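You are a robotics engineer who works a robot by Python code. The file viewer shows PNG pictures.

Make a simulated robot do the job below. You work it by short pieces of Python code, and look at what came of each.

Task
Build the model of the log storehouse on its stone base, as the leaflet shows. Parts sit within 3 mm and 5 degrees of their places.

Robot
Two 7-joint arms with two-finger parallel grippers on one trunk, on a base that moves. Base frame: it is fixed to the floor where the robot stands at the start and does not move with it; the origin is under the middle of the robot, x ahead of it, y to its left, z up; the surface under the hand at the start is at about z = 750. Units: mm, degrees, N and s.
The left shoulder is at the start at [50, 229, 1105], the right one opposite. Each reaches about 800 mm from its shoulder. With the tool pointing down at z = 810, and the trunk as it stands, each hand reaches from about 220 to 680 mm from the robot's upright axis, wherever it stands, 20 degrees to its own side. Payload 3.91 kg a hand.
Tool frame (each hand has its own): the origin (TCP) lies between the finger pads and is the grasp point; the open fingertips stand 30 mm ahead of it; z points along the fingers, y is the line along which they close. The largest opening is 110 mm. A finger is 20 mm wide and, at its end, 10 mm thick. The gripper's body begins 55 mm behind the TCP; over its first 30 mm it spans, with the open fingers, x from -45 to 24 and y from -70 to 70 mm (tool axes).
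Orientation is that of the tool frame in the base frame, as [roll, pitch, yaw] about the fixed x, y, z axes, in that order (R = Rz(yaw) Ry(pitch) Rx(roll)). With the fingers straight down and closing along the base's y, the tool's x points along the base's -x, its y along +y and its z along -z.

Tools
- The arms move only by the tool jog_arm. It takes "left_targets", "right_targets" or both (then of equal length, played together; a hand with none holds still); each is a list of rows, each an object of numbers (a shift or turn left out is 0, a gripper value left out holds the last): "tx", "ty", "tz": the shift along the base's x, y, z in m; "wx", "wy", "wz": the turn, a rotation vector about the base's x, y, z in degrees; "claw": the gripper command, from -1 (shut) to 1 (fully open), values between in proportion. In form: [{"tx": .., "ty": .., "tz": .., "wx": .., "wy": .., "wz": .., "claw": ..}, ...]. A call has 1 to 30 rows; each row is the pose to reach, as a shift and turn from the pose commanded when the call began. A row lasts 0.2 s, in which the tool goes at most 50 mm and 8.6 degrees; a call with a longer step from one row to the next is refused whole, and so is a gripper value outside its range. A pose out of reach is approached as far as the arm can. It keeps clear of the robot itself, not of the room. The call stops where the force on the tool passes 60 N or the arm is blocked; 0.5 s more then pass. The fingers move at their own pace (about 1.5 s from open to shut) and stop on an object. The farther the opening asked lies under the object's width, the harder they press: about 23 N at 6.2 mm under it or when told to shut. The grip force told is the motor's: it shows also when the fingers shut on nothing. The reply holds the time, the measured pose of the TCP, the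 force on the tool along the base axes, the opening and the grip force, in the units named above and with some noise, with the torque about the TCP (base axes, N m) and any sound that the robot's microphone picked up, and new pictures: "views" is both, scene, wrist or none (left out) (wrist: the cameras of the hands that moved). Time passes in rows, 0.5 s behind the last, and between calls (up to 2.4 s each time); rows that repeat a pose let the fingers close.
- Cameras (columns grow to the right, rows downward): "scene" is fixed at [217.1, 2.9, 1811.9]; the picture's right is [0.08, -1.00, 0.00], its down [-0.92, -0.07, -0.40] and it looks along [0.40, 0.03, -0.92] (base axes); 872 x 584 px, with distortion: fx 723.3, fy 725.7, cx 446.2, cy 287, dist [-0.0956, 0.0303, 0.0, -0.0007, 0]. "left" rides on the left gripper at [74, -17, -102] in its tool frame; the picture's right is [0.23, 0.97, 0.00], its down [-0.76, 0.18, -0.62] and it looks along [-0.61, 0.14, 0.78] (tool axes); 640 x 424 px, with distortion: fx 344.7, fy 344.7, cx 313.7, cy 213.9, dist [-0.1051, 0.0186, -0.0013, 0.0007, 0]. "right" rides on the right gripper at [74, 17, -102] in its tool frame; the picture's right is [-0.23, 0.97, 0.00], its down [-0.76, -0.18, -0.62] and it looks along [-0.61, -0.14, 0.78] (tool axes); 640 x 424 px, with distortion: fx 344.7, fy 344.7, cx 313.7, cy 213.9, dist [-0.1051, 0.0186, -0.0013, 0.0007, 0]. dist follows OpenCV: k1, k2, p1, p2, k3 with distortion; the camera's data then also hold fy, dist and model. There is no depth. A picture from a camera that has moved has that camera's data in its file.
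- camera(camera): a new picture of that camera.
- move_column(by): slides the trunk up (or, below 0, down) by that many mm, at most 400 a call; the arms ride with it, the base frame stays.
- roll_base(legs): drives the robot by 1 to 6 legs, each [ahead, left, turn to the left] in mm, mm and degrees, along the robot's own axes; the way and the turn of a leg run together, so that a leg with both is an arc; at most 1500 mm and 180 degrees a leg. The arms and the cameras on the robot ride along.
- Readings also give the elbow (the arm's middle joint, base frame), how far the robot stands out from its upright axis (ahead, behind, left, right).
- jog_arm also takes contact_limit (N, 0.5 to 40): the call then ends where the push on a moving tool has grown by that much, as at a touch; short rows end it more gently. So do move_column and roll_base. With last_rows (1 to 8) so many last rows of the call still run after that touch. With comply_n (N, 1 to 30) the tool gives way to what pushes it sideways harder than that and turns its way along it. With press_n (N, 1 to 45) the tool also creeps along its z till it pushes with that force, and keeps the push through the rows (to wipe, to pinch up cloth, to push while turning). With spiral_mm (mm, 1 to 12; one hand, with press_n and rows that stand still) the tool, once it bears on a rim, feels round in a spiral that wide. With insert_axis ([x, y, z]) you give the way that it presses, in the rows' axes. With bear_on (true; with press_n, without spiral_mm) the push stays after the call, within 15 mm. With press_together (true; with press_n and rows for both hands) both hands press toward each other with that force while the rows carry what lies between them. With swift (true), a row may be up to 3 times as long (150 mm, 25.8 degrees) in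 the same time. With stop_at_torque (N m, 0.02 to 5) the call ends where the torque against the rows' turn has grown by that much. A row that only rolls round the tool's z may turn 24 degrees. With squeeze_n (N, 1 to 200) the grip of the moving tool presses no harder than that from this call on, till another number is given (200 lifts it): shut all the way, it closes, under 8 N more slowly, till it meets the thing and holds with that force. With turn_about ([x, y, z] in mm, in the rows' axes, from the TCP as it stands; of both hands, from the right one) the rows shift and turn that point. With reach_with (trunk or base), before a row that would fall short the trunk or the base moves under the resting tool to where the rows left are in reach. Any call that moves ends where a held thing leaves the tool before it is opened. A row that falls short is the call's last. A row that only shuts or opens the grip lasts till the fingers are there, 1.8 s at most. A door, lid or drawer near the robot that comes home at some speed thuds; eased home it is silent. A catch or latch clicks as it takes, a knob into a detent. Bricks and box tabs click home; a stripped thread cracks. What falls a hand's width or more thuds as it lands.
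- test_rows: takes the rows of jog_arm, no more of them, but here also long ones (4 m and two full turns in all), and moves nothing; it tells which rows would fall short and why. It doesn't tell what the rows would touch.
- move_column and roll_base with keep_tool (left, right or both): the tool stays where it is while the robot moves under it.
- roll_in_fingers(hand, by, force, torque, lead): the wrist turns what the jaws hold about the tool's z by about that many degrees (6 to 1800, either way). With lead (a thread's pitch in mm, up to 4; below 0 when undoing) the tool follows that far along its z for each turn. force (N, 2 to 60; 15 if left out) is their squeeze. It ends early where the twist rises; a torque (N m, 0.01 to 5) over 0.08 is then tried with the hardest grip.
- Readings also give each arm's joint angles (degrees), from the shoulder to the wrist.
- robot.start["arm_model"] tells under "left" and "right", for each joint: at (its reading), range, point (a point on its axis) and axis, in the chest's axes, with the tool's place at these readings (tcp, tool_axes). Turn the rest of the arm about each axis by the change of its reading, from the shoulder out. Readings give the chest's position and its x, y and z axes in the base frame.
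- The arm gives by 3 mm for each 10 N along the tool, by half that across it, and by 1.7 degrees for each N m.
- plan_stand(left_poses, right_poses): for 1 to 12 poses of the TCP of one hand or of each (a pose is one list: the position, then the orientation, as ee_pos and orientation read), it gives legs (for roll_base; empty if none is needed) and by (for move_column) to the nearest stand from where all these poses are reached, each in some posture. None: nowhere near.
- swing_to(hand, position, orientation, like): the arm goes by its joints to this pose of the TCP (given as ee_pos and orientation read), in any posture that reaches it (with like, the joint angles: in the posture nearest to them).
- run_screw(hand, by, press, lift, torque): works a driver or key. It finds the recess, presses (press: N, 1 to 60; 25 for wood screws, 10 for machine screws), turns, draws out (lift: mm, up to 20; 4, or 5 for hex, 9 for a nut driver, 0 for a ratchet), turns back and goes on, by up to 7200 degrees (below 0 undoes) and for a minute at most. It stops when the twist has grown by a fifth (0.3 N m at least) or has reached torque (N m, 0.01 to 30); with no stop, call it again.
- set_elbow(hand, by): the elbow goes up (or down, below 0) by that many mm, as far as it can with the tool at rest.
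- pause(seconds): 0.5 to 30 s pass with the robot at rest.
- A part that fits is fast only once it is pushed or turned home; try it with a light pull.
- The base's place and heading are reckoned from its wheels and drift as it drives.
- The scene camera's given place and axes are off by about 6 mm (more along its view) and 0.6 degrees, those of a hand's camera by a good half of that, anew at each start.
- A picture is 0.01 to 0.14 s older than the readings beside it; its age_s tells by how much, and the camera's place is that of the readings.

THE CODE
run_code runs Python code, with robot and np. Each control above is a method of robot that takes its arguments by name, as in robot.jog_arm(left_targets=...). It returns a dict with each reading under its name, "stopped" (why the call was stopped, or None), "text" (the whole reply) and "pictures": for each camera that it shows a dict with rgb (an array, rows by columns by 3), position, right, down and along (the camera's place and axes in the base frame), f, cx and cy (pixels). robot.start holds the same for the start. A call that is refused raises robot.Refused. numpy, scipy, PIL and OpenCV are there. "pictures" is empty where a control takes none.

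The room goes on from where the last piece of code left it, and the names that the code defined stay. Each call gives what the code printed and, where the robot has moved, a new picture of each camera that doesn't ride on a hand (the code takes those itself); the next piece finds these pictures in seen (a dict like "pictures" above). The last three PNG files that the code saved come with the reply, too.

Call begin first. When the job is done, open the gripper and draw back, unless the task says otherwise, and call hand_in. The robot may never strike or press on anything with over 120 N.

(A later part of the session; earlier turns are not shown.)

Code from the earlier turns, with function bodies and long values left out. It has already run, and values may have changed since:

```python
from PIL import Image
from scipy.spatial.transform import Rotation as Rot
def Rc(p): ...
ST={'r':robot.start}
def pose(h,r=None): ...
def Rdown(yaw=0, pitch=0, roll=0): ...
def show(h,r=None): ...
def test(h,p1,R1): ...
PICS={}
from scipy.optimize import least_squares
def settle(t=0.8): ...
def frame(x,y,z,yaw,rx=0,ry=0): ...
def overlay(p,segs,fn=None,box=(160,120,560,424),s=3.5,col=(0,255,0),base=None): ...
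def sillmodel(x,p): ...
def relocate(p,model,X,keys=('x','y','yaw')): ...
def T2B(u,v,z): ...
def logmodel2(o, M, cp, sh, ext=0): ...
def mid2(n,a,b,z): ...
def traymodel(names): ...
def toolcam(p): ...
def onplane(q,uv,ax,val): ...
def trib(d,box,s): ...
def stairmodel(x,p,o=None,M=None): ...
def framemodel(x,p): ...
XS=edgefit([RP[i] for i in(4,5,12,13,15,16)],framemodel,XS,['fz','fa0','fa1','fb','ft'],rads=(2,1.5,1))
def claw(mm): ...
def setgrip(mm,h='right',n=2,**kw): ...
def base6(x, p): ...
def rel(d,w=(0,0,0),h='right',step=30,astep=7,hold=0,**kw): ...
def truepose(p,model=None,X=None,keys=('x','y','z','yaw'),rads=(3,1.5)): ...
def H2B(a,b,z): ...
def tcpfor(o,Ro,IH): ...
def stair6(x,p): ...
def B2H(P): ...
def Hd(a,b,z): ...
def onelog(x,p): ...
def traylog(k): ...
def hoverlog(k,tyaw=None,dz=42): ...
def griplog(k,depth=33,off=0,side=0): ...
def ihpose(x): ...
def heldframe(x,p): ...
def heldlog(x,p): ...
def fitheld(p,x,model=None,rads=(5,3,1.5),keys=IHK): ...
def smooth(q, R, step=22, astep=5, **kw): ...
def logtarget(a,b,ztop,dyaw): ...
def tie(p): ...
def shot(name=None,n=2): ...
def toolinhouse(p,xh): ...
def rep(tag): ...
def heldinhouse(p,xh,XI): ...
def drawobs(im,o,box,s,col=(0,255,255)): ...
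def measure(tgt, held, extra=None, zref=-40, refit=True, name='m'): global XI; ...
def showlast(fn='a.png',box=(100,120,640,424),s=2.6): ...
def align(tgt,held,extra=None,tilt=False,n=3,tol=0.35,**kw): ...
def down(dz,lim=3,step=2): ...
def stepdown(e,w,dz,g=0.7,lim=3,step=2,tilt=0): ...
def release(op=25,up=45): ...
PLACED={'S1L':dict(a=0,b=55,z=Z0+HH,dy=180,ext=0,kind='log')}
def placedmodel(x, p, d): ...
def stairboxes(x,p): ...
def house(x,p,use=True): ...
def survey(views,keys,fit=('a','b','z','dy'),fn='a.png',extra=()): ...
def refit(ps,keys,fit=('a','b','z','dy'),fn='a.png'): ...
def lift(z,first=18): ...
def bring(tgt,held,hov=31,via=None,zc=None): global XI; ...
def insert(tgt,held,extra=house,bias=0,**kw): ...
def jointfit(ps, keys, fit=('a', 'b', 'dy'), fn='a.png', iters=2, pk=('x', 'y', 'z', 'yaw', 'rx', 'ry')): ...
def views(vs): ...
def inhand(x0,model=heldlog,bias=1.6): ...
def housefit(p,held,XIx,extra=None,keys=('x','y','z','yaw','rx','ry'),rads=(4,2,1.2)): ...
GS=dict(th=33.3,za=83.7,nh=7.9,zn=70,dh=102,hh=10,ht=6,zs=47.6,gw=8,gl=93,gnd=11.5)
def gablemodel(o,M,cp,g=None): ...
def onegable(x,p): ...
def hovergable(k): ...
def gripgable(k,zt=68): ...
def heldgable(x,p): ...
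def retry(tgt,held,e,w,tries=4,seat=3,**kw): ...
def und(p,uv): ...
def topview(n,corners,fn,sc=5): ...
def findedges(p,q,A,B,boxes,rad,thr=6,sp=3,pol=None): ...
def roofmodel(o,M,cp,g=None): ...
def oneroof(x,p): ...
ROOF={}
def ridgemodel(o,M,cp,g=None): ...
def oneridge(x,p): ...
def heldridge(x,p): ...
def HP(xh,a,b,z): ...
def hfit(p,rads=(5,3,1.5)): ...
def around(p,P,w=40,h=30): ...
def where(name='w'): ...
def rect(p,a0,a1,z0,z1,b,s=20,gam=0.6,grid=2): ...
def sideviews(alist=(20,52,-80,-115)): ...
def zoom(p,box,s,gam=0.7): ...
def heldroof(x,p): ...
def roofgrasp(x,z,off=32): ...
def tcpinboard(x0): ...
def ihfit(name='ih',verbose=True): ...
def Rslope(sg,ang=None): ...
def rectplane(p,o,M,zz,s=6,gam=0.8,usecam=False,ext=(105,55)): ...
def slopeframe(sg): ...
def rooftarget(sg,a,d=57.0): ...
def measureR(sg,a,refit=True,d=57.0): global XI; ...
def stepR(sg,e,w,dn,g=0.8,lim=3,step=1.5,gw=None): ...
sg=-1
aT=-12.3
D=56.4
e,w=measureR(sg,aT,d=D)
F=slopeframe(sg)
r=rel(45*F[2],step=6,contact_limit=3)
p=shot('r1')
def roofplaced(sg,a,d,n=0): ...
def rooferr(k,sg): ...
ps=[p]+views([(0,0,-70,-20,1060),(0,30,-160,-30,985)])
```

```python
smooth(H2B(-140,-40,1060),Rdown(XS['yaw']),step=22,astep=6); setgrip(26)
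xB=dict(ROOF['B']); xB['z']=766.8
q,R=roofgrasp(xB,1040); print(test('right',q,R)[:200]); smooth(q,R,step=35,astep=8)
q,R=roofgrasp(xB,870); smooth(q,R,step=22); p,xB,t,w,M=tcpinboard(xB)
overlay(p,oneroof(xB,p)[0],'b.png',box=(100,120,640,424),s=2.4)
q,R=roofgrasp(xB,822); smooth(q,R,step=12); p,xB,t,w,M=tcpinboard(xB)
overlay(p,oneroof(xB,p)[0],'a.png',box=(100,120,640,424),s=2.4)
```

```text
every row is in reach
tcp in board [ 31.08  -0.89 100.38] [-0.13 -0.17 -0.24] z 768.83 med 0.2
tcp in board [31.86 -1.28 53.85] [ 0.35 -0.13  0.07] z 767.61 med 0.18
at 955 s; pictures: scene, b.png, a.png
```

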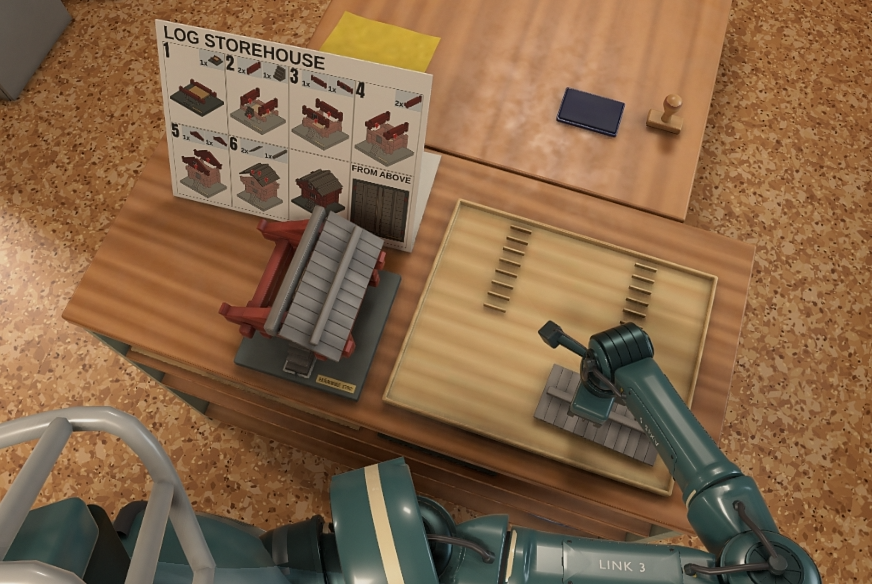

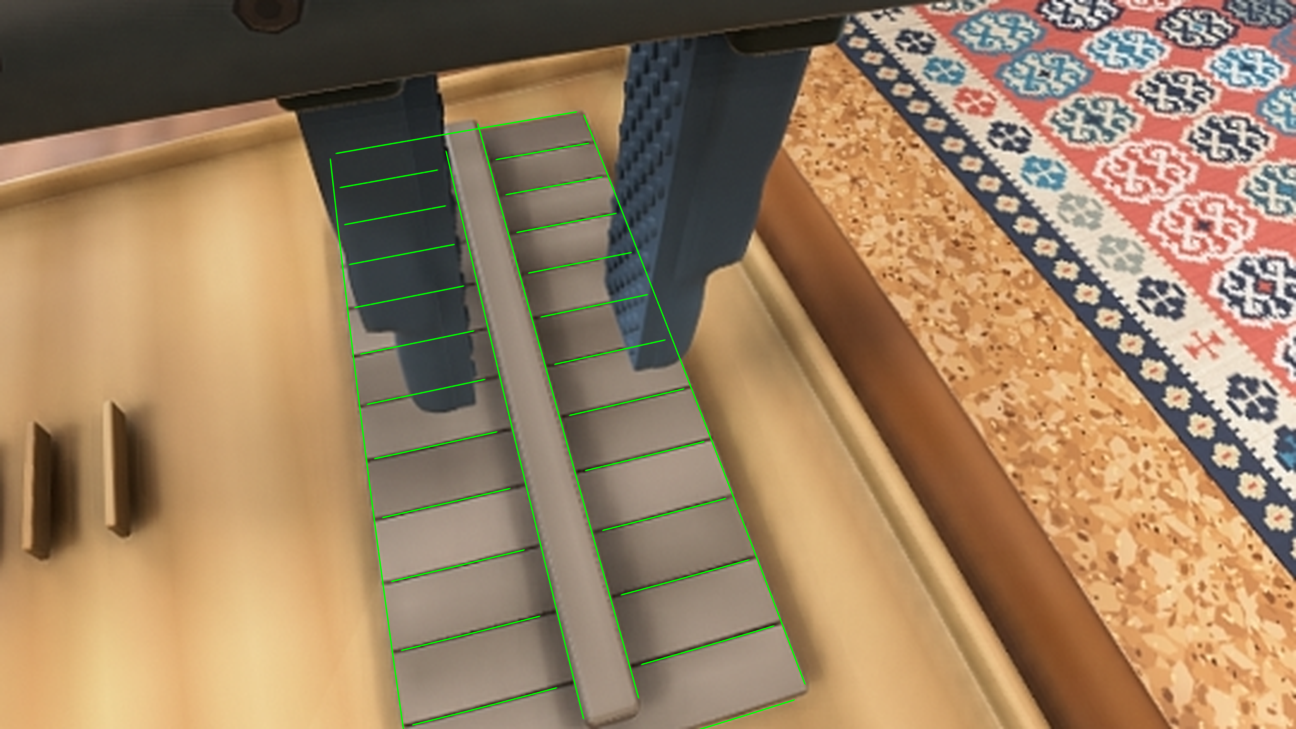

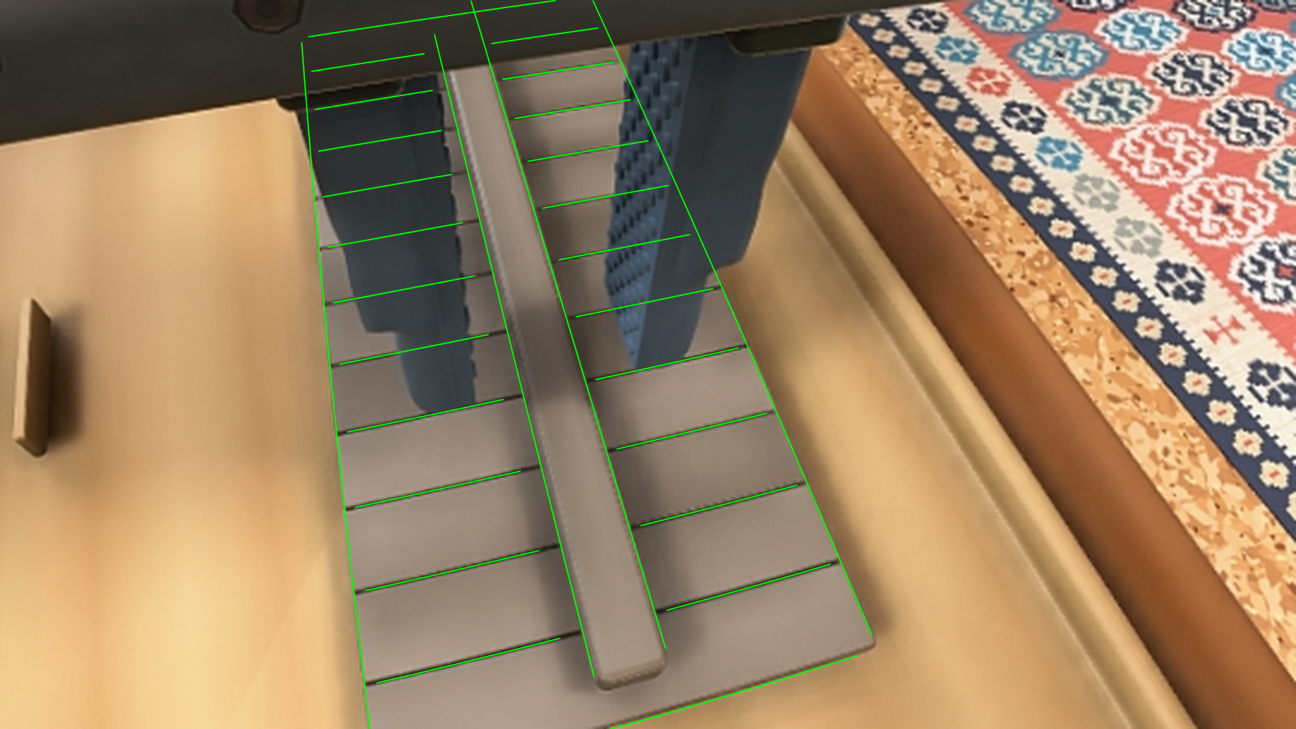

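```python
r=rel(M@np.array([32.3-t[0],0.3-t[1],32.2-t[2]]),step=3,contact_limit=3); print(r['stopped']); settle()
p,xB,t,w,M=tcpinboard(xB)
if abs(t[1])<1.5 and 30<t[2]<33.6:
    setgrip(16); setgrip(0); settle(0.5); show('right')
    r=rel((0,0,30),step=4); settle(); show('right')
    XI=dict(ix=-t[0],iy=0.8,iz=t[2],iyaw=-0.6,irx=0,iry=0); p,XI=ihfit()
    overlay(p,heldroof(XI,p)[0],'a.png',box=(100,120,640,424),s=2.4)
```

```text
None
tcp in board [31.95  0.94 33.43] [ 0.41 -0.06  0.01] z 766.57 med 0.19
right pos [481.4, -181.8, 800.0] ori [-180.0, -0.4, 70.0] F [0.0, 0.2, 0.0] T [-0.01, 0.05, 0.0] open 11.2 grip 23.2 stop None t 959.8
right pos [480.7, -182.2, 830.0] ori [-180.0, -0.5, 70.0] F [0.7, -1.0, -1.4] T [0.02, -0.05, -0.02] open 11.2 grip 23.2 stop None t 962.7
{'ix': -32.2, 'iy': 0.93, 'iz': 33.29, 'iyaw': -0.29, 'irx': 0.1, 'iry': 0.42}
n [187] med [0.16]
at 963 s; pictures: scene, a.png
```

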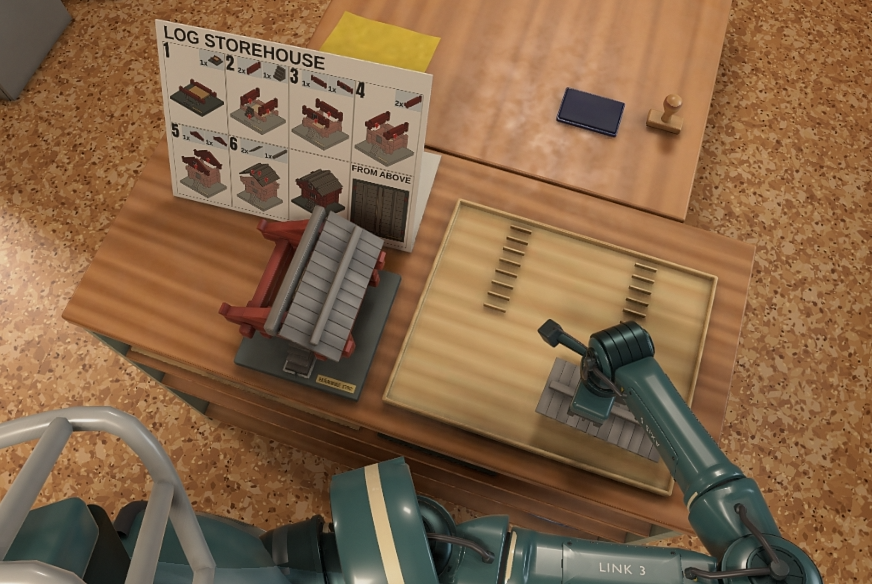

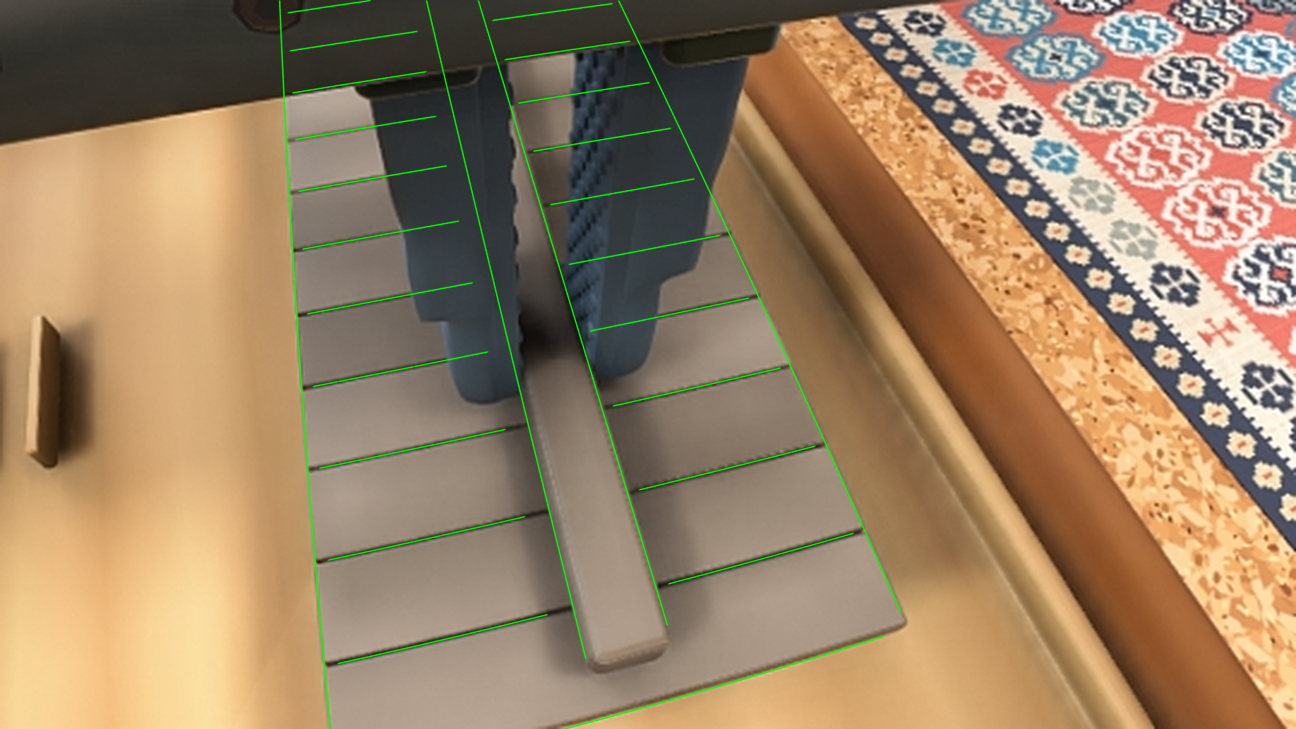

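```python
robot.pause(seconds=2); p,x=ihfit()
P,R=pose('right'); smooth([P[0]+20,P[1]+20,1075],R,step=16); p,x=ihfit()
smooth(H2B(-50,-200,1080),Rdown(XS['yaw']),step=22,astep=5); p,x=ihfit()
sg=1; aT=-12.4; ot,Rt=rooftarget(sg,aT,D); F=slopeframe(sg)
q,R=tcpfor(ot+35*F[2],Rt,ihpose(XI)); print(B2H(q))
qh=q+[0,0,1080-q[2]]; smooth(qh,Rdown(XS['yaw']),step=22); print(test('right',qh,R)[:300]); print(test('right',q,R)[:300]); print(ST['r']['right_joint angles'],ST['r']['right_elbow'])
```

```text
{'ix': -32.22, 'iy': 0.89, 'iz': 33.3, 'iyaw': -0.35, 'irx': 0.18, 'iry': 0.46}
n [187] med [0.14]
{'ix': -31.91, 'iy': 0.8, 'iz': 32.77, 'iyaw': -0.52, 'irx': 0.49, 'iry': 0.07}
n [189] med [0.26]
{'ix': -32.11, 'iy': 0.85, 'iz': 32.85, 'iyaw': -0.44, 'irx': 0.66, 'iry': 0.37}
n [182] med [0.21]
[-44.35  87.26 979.39]
right hand would fall short: row 1, 2, 3, 4, 5 (row 1: joint 1, 2 at its end (1 is at the shoulder); short by 10.0 mm and 7.0 degrees; another posture of the arm reaches the last pose; with reach_with the robot looks for a place from which the rows are in reach)
right hand would fall short: row 1, 2, 3, 4, 5 (row 1: joint 1, 2 at its end (1 is at the shoulder); short by 23.0 mm and 7.0 degrees; another posture of the arm reaches the last pose; with reach_with the robot looks for a place from which the rows are in reach)
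[-66.2, 146.7, 87.5, 98.0, -68.8, 97.4, -81.0] [525.3, -25.4, 1226.3]
at 981 s; pictures: scene
```

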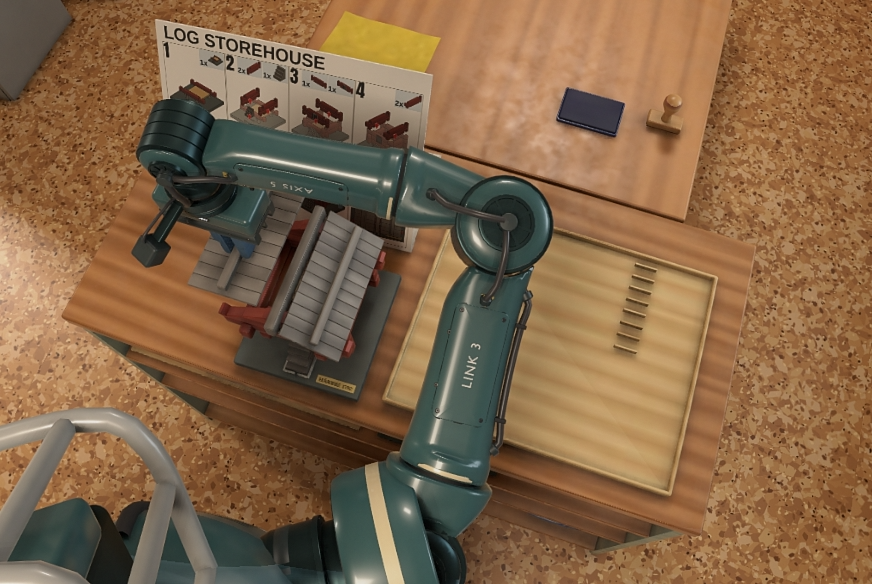

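```python
def J(): 
    r=ST['r']; print('joints',r['right_joint angles'],'elbow',r['right_elbow'],'tcp',r['right_ee_pos']); return np.array(r['right_joint angles'])
q=H2B(-50,-200,1080); print(test('right',q,Rdown(XS['yaw']))[:200]); smooth(q,Rdown(XS['yaw']),step=22); J()
q=np.array([500,-120,980.]); print(test('right',q,Rdown(-45))[:200]); smooth(q,Rdown(-45),step=18); j=J()
print(robot.start['arm_model']['right']); print({k:ST['r'][k] for k in ST['r'] if 'chest' in k})
```

```text
every row is in reach
joints [-35.4, 103.2, 64.3, 127.0, -63.9, 105.1, -95.8] elbow [395.0, -227.6, 1182.1] tcp [507.2, 38.4, 1079.6]
every row is in reach
joints [-47.3, 67.1, 70.2, 126.9, -90.3, 115.6, -98.5] elbow [272.1, -267.3, 1042.4] tcp [501.9, -121.2, 979.0]
{'at': [88.38, 37.71, -59.05, 124.26, -73.13, 115.16, -89.98], 'range': [[-66.0, 170.0], [-23.0, 147.0], [-147.0, 147.0], [2.0, 144.0], [-164.0, 164.0], [-115.0, 115.0], [-172.0, 172.0]], 'point': [[50.0, -164.6, 0.0], [50.0, -229.0, 0.0], [123.5, -285.9, -2.1], [305.9, -405.0, 3.0], [325.1, -320.6, 49.1], [325.2, -136.0, 135.9], [325.1, -136.0, 80.9]], 'axis': [[0.0, -1.0, 0.0], [-0.0283, 0.0, -0.9996], [0.7908, -0.6116, -0.0224], [-0.2901, -0.4068, 0.8662], [0.0003, 0.9051, 0.4252], [-1.0, 0.0002, 0.0002], [-0.0002, 0.0, -1.0]], 'slides': [False, False, False, False, False, False, False], 'tcp': [325.1, -136.0, -54.1], 'tool_axes': [[-1.0, 0.0005, 0.0002], [0.0005, 1.0, 0.0], [-0.0002, 0.0, -1.0]]}
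{'chest position': [114.2, 231.7, 1115.0], 'chest axes': [[0.9409, 0.3388, 0.0], [-0.3388, 0.9409, 0.0], [0.0, 0.0, 1.0]]}
at 989 s; pictures: scene
```

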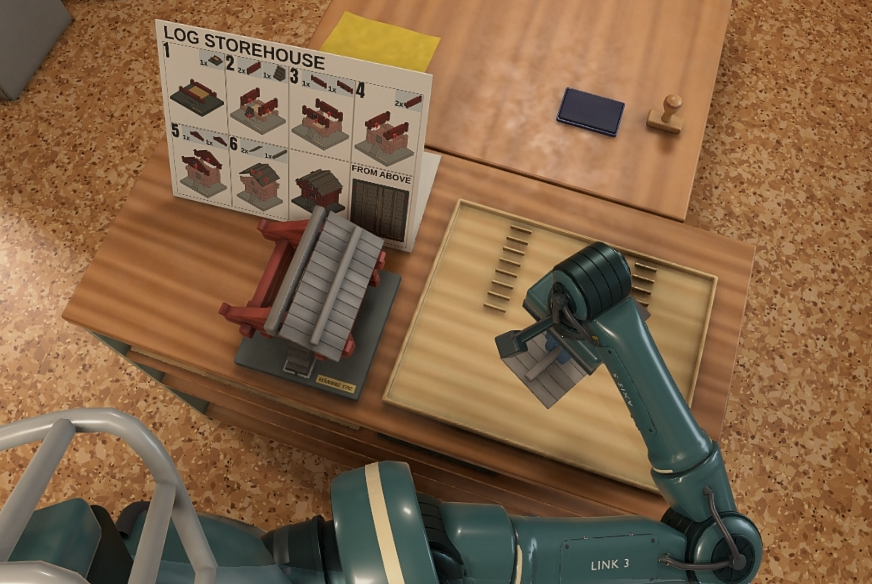

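```python
AM=robot.start['arm_model']['right']; CP=np.array(ST['r']['chest position']); CA=np.array(ST['r']['chest axes']).T
def FK(j):
    Rm=np.eye(3); t=np.zeros(3); pts=[]
    for i in range(7):
        pt=np.array(AM['point'][i]); ax=np.array(AM['axis'][i]); pts.append(Rm@pt+t)
        Ri=Rot.from_rotvec(ax/np.linalg.norm(ax)*np.radians(j[i]-AM['at'][i])).as_matrix(); t=Rm@(pt-Ri@pt)+t; Rm=Rm@Ri
    return CP+CA@(Rm@np.array(AM['tcp'])+t),Rot.from_matrix(CA@Rm@np.array(AM['tool_axes']).T),CP+np.array(pts)@CA.T
P,R=pose('right'); f=FK(j); print(f[0],P,(f[1]*R.inv()).as_rotvec(degrees=True),f[2][3])
lo,hi=np.array(AM['range']).T
def IK(P,R,j0,wt=0.02):
    def res(x):
        f=FK(x); return np.r_[f[0]-P,5*(f[1]*R.inv()).as_rotvec(degrees=True),wt*(x-j0)]
    s=least_squares(res,np.clip(j0,lo+2,hi-2),bounds=(lo+1,hi-1)); return s.x,np.abs(s.fun[:6]).max()
for Pt,Rt_ in [(np.array([520,-80,1010.]),Rdown(-30)),(np.array([540,-60,1030.]),Rdown(-20))]:
    jt,er=IK(Pt,Rt_,np.array([100,70,-80,120,-72,108,-90.])); print(jt.round(0),er)
    for s in np.linspace(0,1,9):
        f=FK(j+s*(jt-j)); print('  ',f[0].round(0),'tilt',np.degrees(np.arccos(-f[1].apply([0,0,1])[2])).round(0),'elbow',f[2][3].round(0))
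```

```text
[ 499.81 -121.15  978.71] [ 501.9 -121.2  979. ] [-0.04  0.03  0.13] [ 271.01 -266.52 1039.99]
[ 100.  101.  -81.  126.  -80.  107. -105.] 0.00288840515645461
   [ 500. -121.  979.] tilt 0.0 elbow [ 271. -267. 1040.]
   [520. -77. 978.] tilt 3.0 elbow [ 312. -258. 1035.]
   [533. -44. 987.] tilt 3.0 elbow [ 346. -250. 1046.]
   [540. -26. 999.] tilt 2.0 elbow [ 367. -246. 1068.]
   [ 543.  -24. 1011.] tilt 4.0 elbow [ 374. -246. 1094.]
   [ 543.  -34. 1020.] tilt 6.0 elbow [ 367. -250. 1116.]
   [ 538.  -51. 1024.] tilt 7.0 elbow [ 350. -257. 1128.]
   [ 530.  -69. 1022.] tilt 5.0 elbow [ 327. -265. 1127.]
   [ 520.  -80. 1010.] tilt 0.0 elbow [ 305. -270. 1111.]
[ 101.   94.  -79.  122.  -79.  109. -111.] 0.0031421605985997303
   [ 500. -121.  979.] tilt 0.0 elbow [ 271. -267. 1040.]
   [519. -79. 977.] tilt 4.0 elbow [ 310. -257. 1031.]
   [533. -46. 985.] tilt 4.0 elbow [ 344. -249. 1038.]
   [542. -24. 997.] tilt 3.0 elbow [ 368. -243. 1055.]
   [ 547.  -16. 1009.] tilt 1.0 elbow [ 381. -240. 1078.]
   [ 549.  -20. 1021.] tilt 2.0 elbow [ 382. -242. 1100.]
   [ 549.  -32. 1030.] tilt 3.0 elbow [ 373. -247. 1117.]
   [ 545.  -47. 1033.] tilt 3.0 elbow [ 357. -254. 1123.]
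   [ 540.  -60. 1030.] tilt 0.0 elbow [ 340. -260. 1118.]
at 989 s; pictures: none, as the robot has not moved
```

```python
q=np.array([510,-110,1030.]); print(test('right',q,Rdown(-30))[:200]); smooth(q,Rdown(-30),step=14); j=J()
Pt,Rt_=np.array([560,-20,1060.]),Rdown(-20)
jt,er=IK(Pt,Rt_,np.array([105,80,-80,120,-75,108,-110.])); print(jt.round(0),er); ok=True
for s in np.linspace(0,1,9):
    f=FK(j+s*(jt-j)); tl=np.degrees(np.arccos(-f[1].apply([0,0,1])[2])); print('  ',f[0].round(0),'tilt',tl.round(0),'elbow',f[2][3].round(0)); ok&=f[0][2]>1015 and tl<15
if ok:
    try:
        r=robot.swing_to(hand='right',position=[float(v) for v in Pt],orientation=[float(v) for v in Rt_.as_euler('xyz',degrees=True)],like=[float(v) for v in jt]); print(r['stopped']); settle(); J(); show('right'); p,x=ihfit()
    except robot.Refused as ex: print('refused',ex)
```

```text
every row is in reach
joints [-61.3, 75.2, 88.7, 123.6, -80.7, 115.8, -109.4] elbow [292.3, -275.1, 1080.7] tcp [509.4, -110.4, 1029.0]
[ 106.   84.  -80.  117.  -76.  112. -104.] 0.0004769619166966855
   [ 509. -110. 1030.] tilt 0.0 elbow [ 293. -271. 1086.]
   [ 519.  -86. 1020.] tilt 5.0 elbow [ 314. -264. 1068.]
   [ 530.  -60. 1017.] tilt 7.0 elbow [ 338. -256. 1060.]
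   [ 539.  -37. 1020.] tilt 8.0 elbow [ 361. -248. 1062.]
   [ 546.  -19. 1027.] tilt 7.0 elbow [ 379. -241. 1072.]
   [ 551.   -9. 1035.] tilt 5.0 elbow [ 391. -236. 1087.]
   [ 555.   -7. 1045.] tilt 3.0 elbow [ 397. -234. 1104.]
   [ 558.  -11. 1053.] tilt 1.0 elbow [ 396. -235. 1120.]
   [ 560.  -20. 1060.] tilt 0.0 elbow [ 389. -238. 1133.]
refused it found no way there; nothing moved
at 991 s; pictures: scene
```

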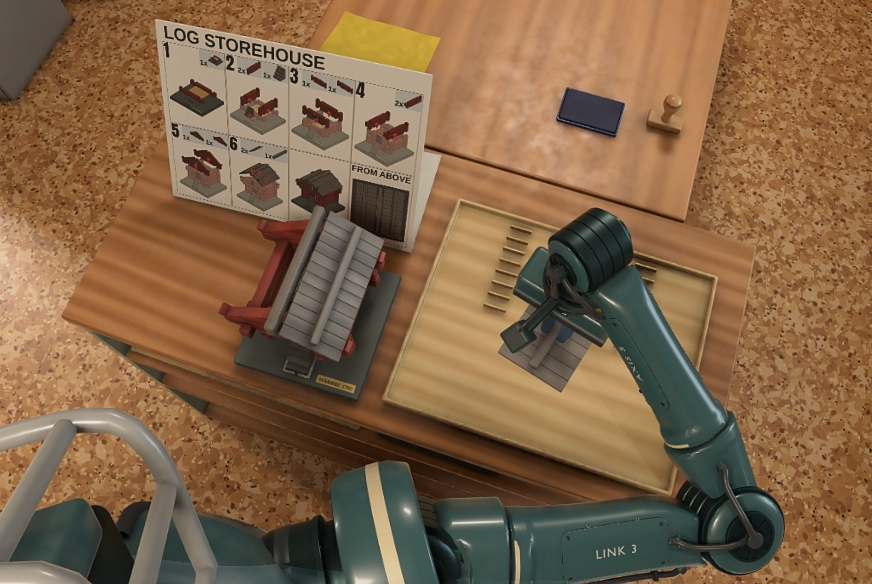

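```python
q=np.array([510,-20,1060.]); print(test('right',q,Rdown(-20))[:200]); smooth(q,Rdown(-20),step=14); j=J()
def tryswing(Pt,Rt_,seed,zmin=1015):
    j=J(); jt,er=IK(Pt,Rt_,np.array(seed,float)); print(jt.round(0),er); ok=True
    for s in np.linspace(0,1,9):
        f=FK(j+s*(jt-j)); tl=np.degrees(np.arccos(-f[1].apply([0,0,1])[2])); print('  ',f[0].round(0),'tilt',tl.round(0),'elbow',f[2][3].round(0)); ok&=f[0][2]>zmin and tl<18
    if not ok: print('not tried'); return
    try:
        r=robot.swing_to(hand='right',position=[float(v) for v in Pt],orientation=[float(v) for v in Rt_.as_euler('xyz',degrees=True)],like=[float(v) for v in jt]); print(r['stopped']); settle(); J(); show('right'); ihfit()
    except robot.Refused as ex: print('refused',ex)
tryswing(np.array([520,0,1070.]),Rdown(-20),[105,80,-80,125,-70,105,-100.])
```

```text
every row is in reach
joints [-58.7, 90.9, 88.3, 127.4, -70.8, 113.2, -98.2] elbow [364.6, -249.4, 1131.2] tcp [509.3, -18.3, 1062.0]
joints [-58.7, 90.9, 88.3, 127.4, -70.8, 113.2, -98.2] elbow [364.6, -249.4, 1131.2] tcp [509.3, -18.3, 1062.0]
[108.  84. -78. 125. -70. 113. -95.] 0.0006483046581706731
   [ 509.  -19. 1060.] tilt 0.0 elbow [ 364. -251. 1127.]
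   [ 509.  -23. 1060.] tilt 0.0 elbow [ 360. -252. 1125.]
   [ 509.  -24. 1058.] tilt 1.0 elbow [ 359. -253. 1121.]
   [ 510.  -22. 1057.] tilt 2.0 elbow [ 361. -252. 1116.]
   [ 512.  -17. 1056.] tilt 3.0 elbow [ 365. -250. 1113.]
   [ 514.  -11. 1057.] tilt 3.0 elbow [ 372. -247. 1112.]
   [ 516.   -5. 1060.] tilt 3.0 elbow [ 379. -244. 1116.]
   [ 518.   -1. 1064.] tilt 2.0 elbow [ 385. -241. 1124.]
   [ 520.    0. 1070.] tilt 0.0 elbow [ 387. -239. 1135.]
refused it found no way there; nothing moved
at 995 s; pictures: scene
```

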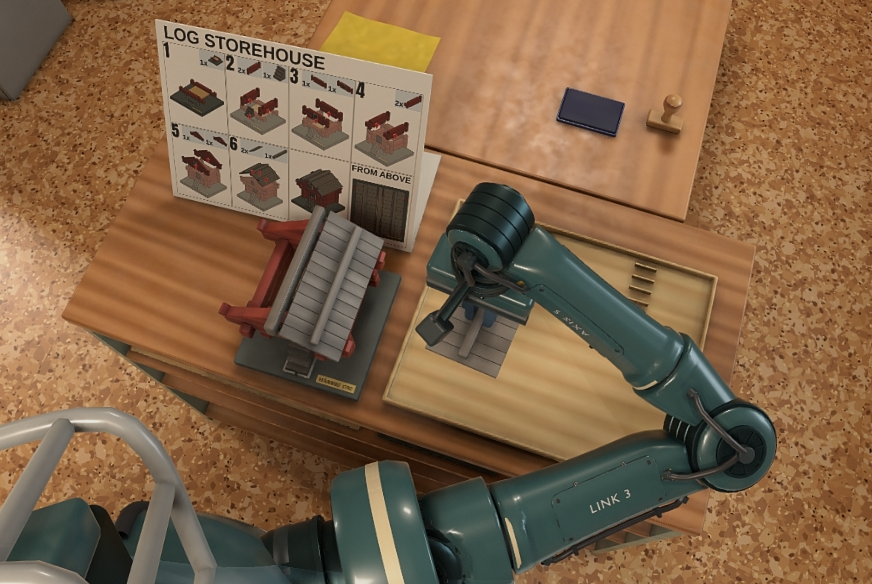

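```python
R1=Rot.from_rotvec(Hd(15,0,0),degrees=True)*Rdown(-20)
q=np.array([510,-10,1040.]); print(test('right',q,R1)[:200]); smooth(q,R1,step=14,astep=4); j=J()
def tryswing(Pt,Rt_,seed,zmin=1015,tmax=25):
    j=J(); jt,er=IK(Pt,Rt_,np.array(seed,float)); print(jt.round(0),er); ok=True
    for s in np.linspace(0,1,5):
        f=FK(j+s*(jt-j)); tl=np.degrees(np.arccos(-f[1].apply([0,0,1])[2])); print('  ',f[0].round(0),'tilt',tl.round(0),'elbow',f[2][3].round(0)); ok&=f[0][2]>zmin and tl<tmax
    if not ok: print('not tried'); return
    try:
        r=robot.swing_to(hand='right',position=[float(v) for v in Pt],orientation=[float(v) for v in Rt_.as_euler('xyz',degrees=True)],like=[float(v) for v in jt]); print(r['stopped']); settle(); J(); show('right'); ihfit(); return True
    except robot.Refused as ex: print('refused',ex)
tryswing(np.array([530,30,1055.]),R1,[105,75,-80,120,-70,95,-100.])
```

```text
every row is in reach
joints [-42.8, 79.9, 71.3, 129.9, -71.3, 102.2, -104.0] elbow [326.6, -261.0, 1083.0] tcp [510.5, -10.5, 1039.1]
joints [-42.8, 79.9, 71.3, 129.9, -71.3, 102.2, -104.0] elbow [326.6, -261.0, 1083.0] tcp [510.5, -10.5, 1039.1]
[106.  89. -79. 127. -69.  97. -98.] 0.001263998286617607
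   [ 510.  -11. 1037.] tilt 15.0 elbow [ 325. -264. 1084.]
   [ 516.   21. 1039.] tilt 17.0 elbow [ 356. -253. 1082.]
   [ 521.   39. 1045.] tilt 16.0 elbow [ 375. -246. 1099.]
   [ 526.   39. 1052.] tilt 15.0 elbow [ 376. -246. 1118.]
   [ 530.   30. 1055.] tilt 15.0 elbow [ 365. -250. 1125.]
refused it found no way there; nothing moved
at 997 s; pictures: scene
```

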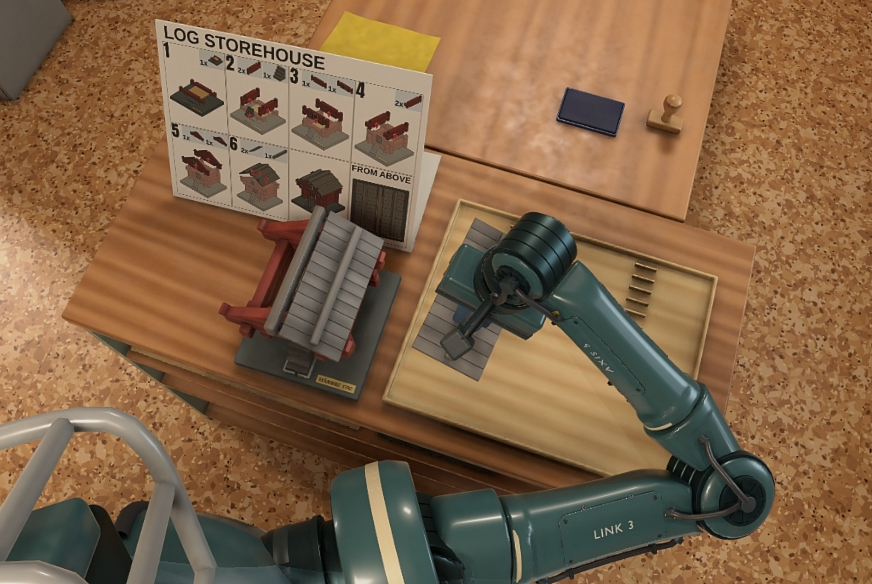

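```python
q=np.array([520,-70,900.]); print(test('right',q,R1)[:200]); smooth(q,R1,step=14,astep=4); j=J()
q=np.array([650,-80,900.]); print(test('right',q,R1)[:200]); smooth(q,R1,step=10,astep=4); j=J(); p,x=ihfit()
```

```text
every row is in reach
joints [-49.1, 62.5, 54.9, 126.6, -92.7, 91.2, -125.5] elbow [252.9, -263.0, 1023.2] tcp [520.1, -70.8, 901.1]
every row is in reach
joints [-44.6, 90.8, 37.8, 97.7, -78.5, 73.5, -134.6] elbow [367.2, -250.3, 1117.5] tcp [649.5, -79.0, 899.2]
{'ix': -32.0, 'iy': 0.75, 'iz': 32.75, 'iyaw': -0.68, 'irx': 0.84, 'iry': 0.14}
n [190] med [0.24]
at 1006 s; pictures: scene
```

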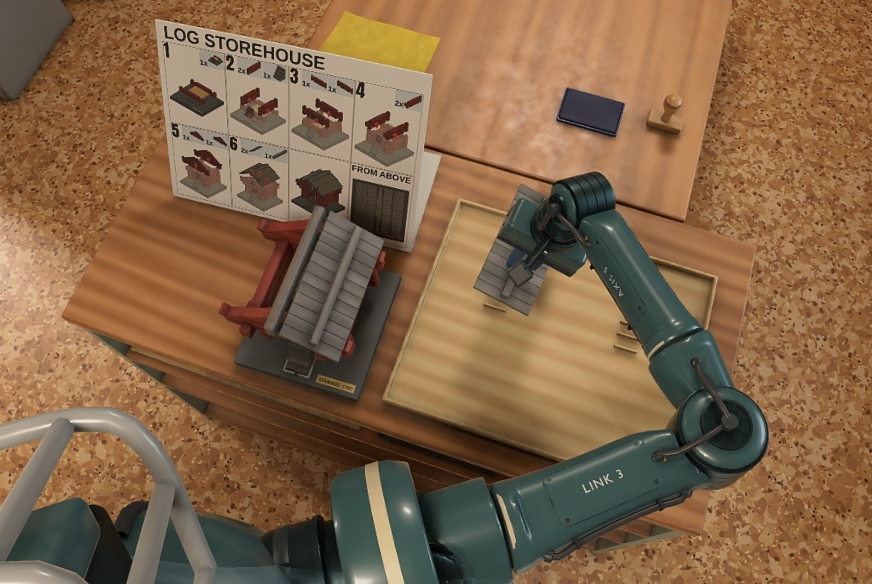

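```python
r=robot.set_elbow(hand='right',by=-110); print(r['stopped'], r['text'][:200]); settle(); j=J()
```

```text
None clock: 1006.5
left_ee_pos: [253.0, 652.9, 1030.1]
left_orientation: [-179.9, 0.2, -160.3]
left_force: [-1.4, -0.2, 0.3]
left_torque: [-0.02, 0.02, 0.01]
left_opening: 110.2
left_finger_force: 0.0
left
joints [-44.6, 90.8, 37.8, 97.7, -78.5, 73.5, -134.6] elbow [367.2, -250.3, 1117.5] tcp [649.5, -79.1, 899.3]
at 1007 s; pictures: scene
```

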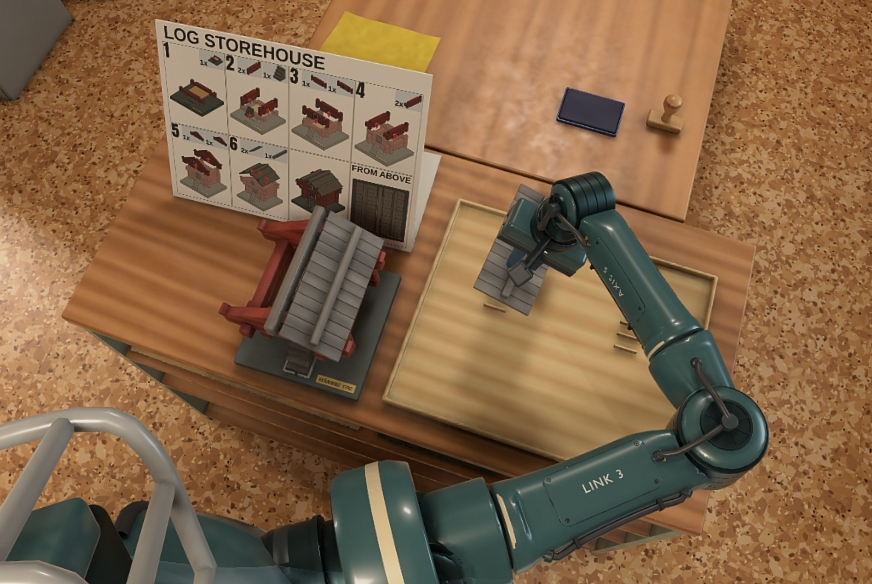

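```python
print(r['text'][-500:])
smooth(np.array([600,-76,890.]),R1,step=12); j=J()
r=robot.set_elbow(hand='right',by=-100); print(r['stopped']); settle(); j=J()
if j[0]>-30:
    for xx in (625,650,675):
        smooth(np.array([xx,-76,890.]),R1,step=12); j=J()
        r=robot.set_elbow(hand='right',by=float(min(-5,980-ST['r']['right_elbow'][2]))); settle(); j=J()
```

```text
que: [0.0, 0.02, 0.03]
right_opening: 11.2
right_finger_force: 22.9
right_joint angles: [-44.6, 90.8, 37.8, 97.7, -78.5, 73.5, -134.6]
right_elbow: [367.2, -250.3, 1117.5]
right hand out of reach, approached as far as the arm can: row 1
trunk travel left (down, up): [-337.0, 166.0]
robot x, y, heading: [115.2, 232.2, 19.9]
stands out: [443.0, 295.0, 602.0, 589.0]
chest position: [114.8, 231.1, 1116.7]
chest axes: [[0.9409, 0.3388, 0.0], [-0.3388, 0.9409, 0.0], [0.0001, 0.0, 1.0]]
stops so far: 1
joints [-42.9, 78.4, 41.6, 109.2, -87.7, 80.6, -130.0] elbow [320.8, -261.7, 1072.6] tcp [600.6, -77.1, 890.3]
None
joints [-10.1, 60.8, 25.7, 109.3, -102.5, 101.7, -131.6] elbow [324.9, -227.8, 973.5] tcp [600.5, -76.4, 888.8]
joints [-6.5, 66.8, 18.6, 104.2, -98.7, 95.6, -131.7] elbow [342.5, -235.9, 998.5] tcp [625.1, -76.4, 891.9]
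joints [-4.7, 64.8, 18.8, 104.1, -100.4, 97.9, -132.0] elbow [342.5, -229.1, 991.0] tcp [625.2, -76.3, 892.0]
joints [5.0, 65.5, 9.2, 98.0, -100.8, 97.4, -134.2] elbow [364.6, -224.9, 996.2] tcp [648.1, -75.6, 889.0]
joints [6.3, 63.4, 10.1, 98.2, -103.1, 100.0, -134.4] elbow [366.3, -212.6, 984.0] tcp [648.2, -75.2, 889.0]
joints [15.7, 64.1, 0.9, 91.3, -102.9, 98.0, -136.4] elbow [386.9, -209.1, 993.1] tcp [676.3, -76.9, 890.5]
joints [16.1, 62.7, 2.2, 91.2, -104.3, 99.8, -136.7] elbow [389.4, -205.9, 985.0] tcp [677.0, -76.0, 890.3]
at 1022 s; pictures: scene
```

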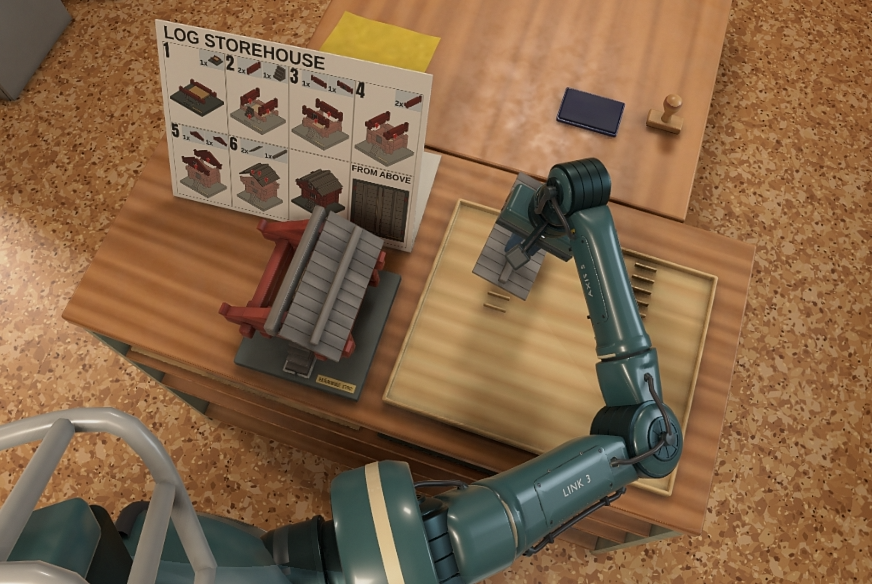

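```python
for q,Rq in [((690,-30,910.),R1),((680,-10,980.),R1),((650,20,1060.),R1)]:
    q=np.array(q); t_=test('right',q,Rq); print(t_[:120])
    if 'every' not in t_: break
    smooth(q,Rq,step=12); j=J()
    if j[0]<10: break
p,x=ihfit()
```

```text
every row is in reach
joints [29.2, 62.5, -11.5, 91.9, -102.9, 99.6, -130.1] elbow [412.7, -193.3, 999.1] tcp [688.5, -30.4, 909.1]
every row is in reach
joints [45.9, 67.6, -23.8, 94.8, -94.3, 103.3, -122.0] elbow [430.8, -198.1, 1043.1] tcp [681.3, -10.9, 981.6]
every row is in reach
joints [69.7, 70.2, -40.3, 99.9, -83.8, 108.0, -110.6] elbow [448.3, -200.2, 1091.8] tcp [650.2, 20.4, 1057.8]
{'ix': -32.04, 'iy': 0.79, 'iz': 32.79, 'iyaw': -0.63, 'irx': 0.83, 'iry': 0.2}
n [185] med [0.29]
at 1031 s; pictures: scene
```

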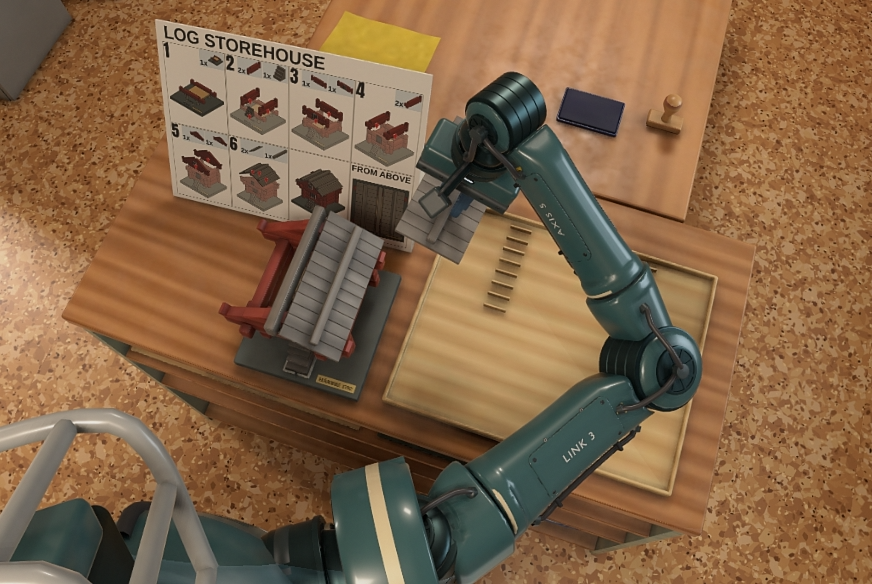

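```python
XI=x
q=H2B(-30,-90,1080); print(test('right',q,Rdown(XS['yaw']))[:120]); smooth(q,Rdown(XS['yaw']),step=16); J()
ot,Rt=rooftarget(sg,aT,D); F=slopeframe(sg); q,R=tcpfor(ot+35*F[2],Rt,ihpose(XI)); qh=q+[0,0,1070-q[2]]
t_=test('right',qh,R); print(t_[:300])
if 'every' in t_:
    smooth(qh,R,step=16,astep=4); J(); t_=test('right',q,R); print(t_[:300]); print(test('right',q-40*F[2],R)[:300])
```

```text
every row is in reach
joints [105.4, 56.2, -78.9, 114.4, -71.6, 107.7, -85.2] elbow [492.3, -133.6, 1173.6] tcp [552.2, 140.3, 1082.0]
every row is in reach
joints [118.8, 1.5, -117.5, 63.3, -54.9, 114.3, -95.7] elbow [500.4, 135.9, 1257.9] tcp [581.0, 315.5, 1069.4]
every row is in reach
every row is in reach
at 1039 s; pictures: scene
```

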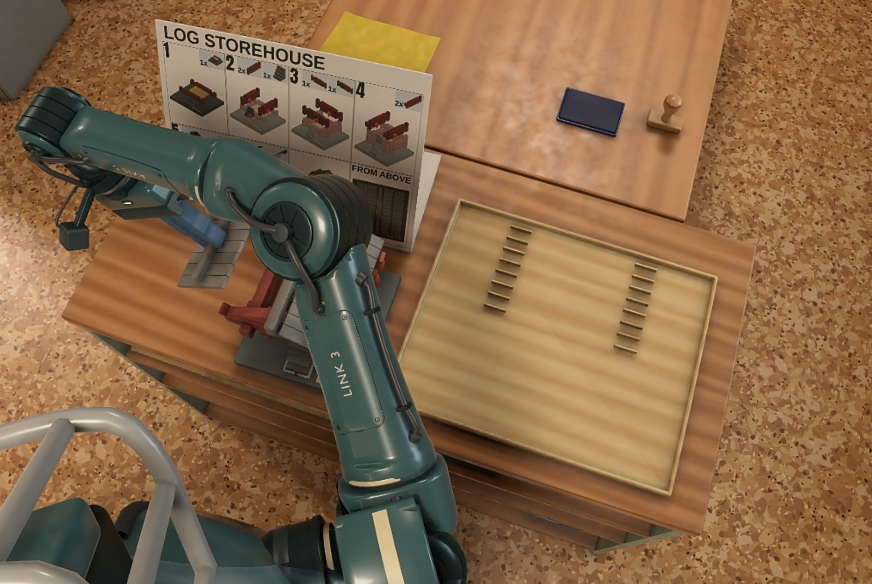

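```python
smooth(q,R,step=9); J()
e,w=measureR(sg,aT,d=D); showlast(box=(0,110,640,424),s=2.2)
```

```text
joints [111.2, 1.4, -121.3, 66.9, -57.9, 105.4, -93.0] elbow [512.9, 142.1, 1220.9] tcp [582.7, 315.2, 978.3]
  IH [-32.17   0.8   33.38  -0.51   0.12   0.25] 0.12
house d [ 0.22 -0.98  0.58  0.02 -0.01 -0.61] n 115 med 0.11
  err a,slope,normal [ 3.36  1.71 34.35] rot [0.22 0.7  0.51] | by arm alone [ 2.2   0.73 34.25]
at 1043 s; pictures: scene, a.png
```

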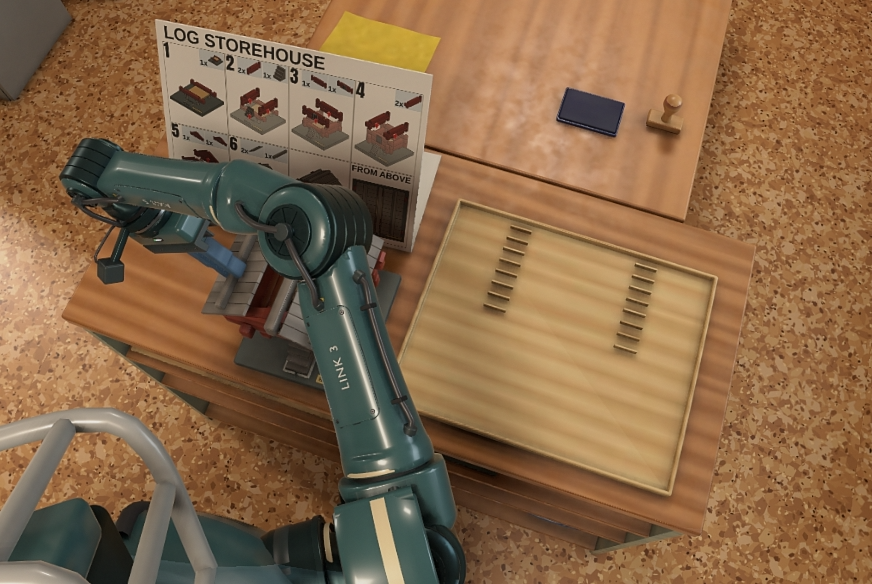

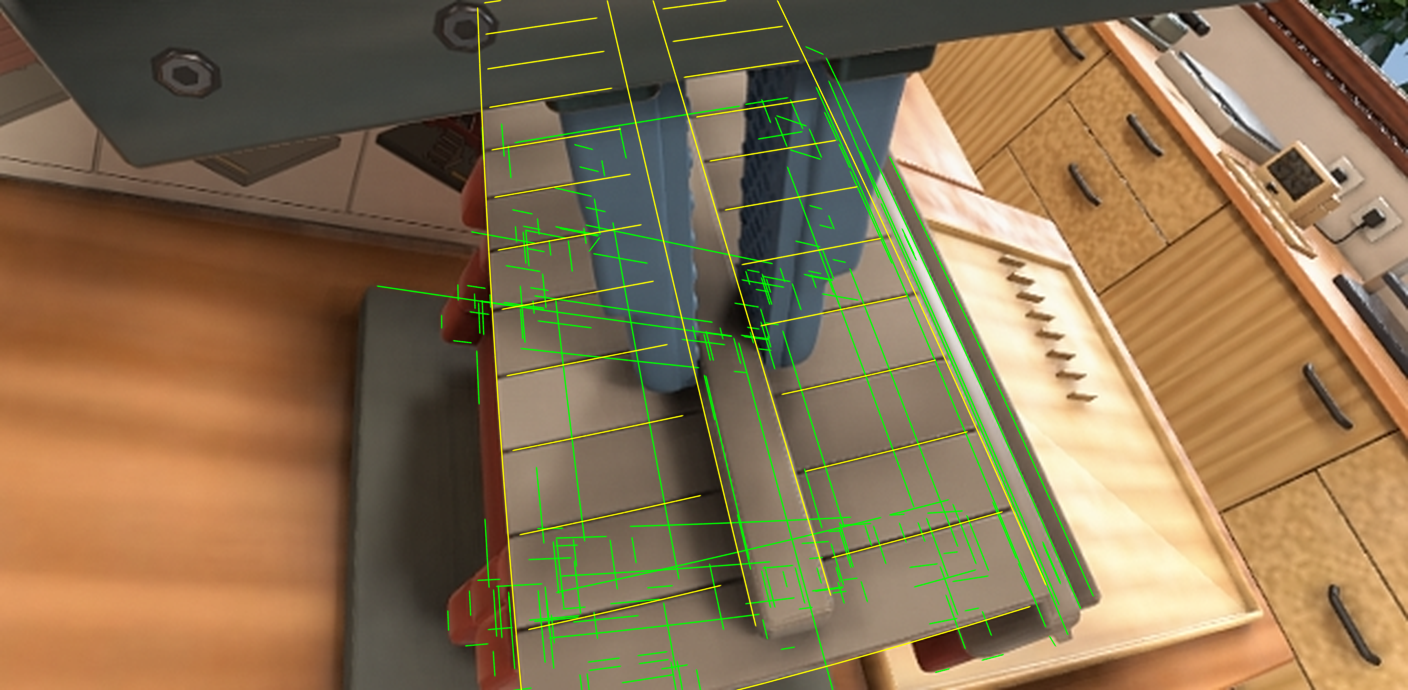

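```python
st=stepR(sg,e,w,e[2]-22,g=0.85,step=2,gw=0.6)
e,w=measureR(sg,aT,d=D); st=st or stepR(sg,e,w,e[2]-14,g=0.7,gw=0.4)
e,w=measureR(sg,aT,d=D); showlast(box=(0,110,640,424),s=2.2); Image.fromarray(zoom(PICS['m'],(170,290,530,424),4)).save('b.png')
```

```text
down 12.3 free F [ 0.07  0.17 -0.43] T [-0.02 -0.    0.01] open 11.2
  IH [-32.08   0.76  32.78  -0.55   0.94   0.27] 0.19
house d [-0.44 -0.09  0.71 -0.58 -0.01 -0.32] n 126 med 0.1
  err a,slope,normal [-1.07 -0.06 22.74] rot [-0.39 -0.26  0.57] | by arm alone [-1.62 -0.4  23.25]
down 8.7 free F [ 0.08  0.58 -0.54] T [ 0.01  0.01 -0.02] open 11.2
  IH [-32.07   0.77  32.76  -0.55   0.97   0.25] 0.19
house d [-0.66 -0.39  0.69 -0.56  0.   -0.38] n 141 med 0.11
  err a,slope,normal [ 0.41  0.42 14.23] rot [-0.37 -0.14  0.56] | by arm alone [-0.45 -0.25 14.51]
at 1048 s; pictures: scene, a.png, b.png
```

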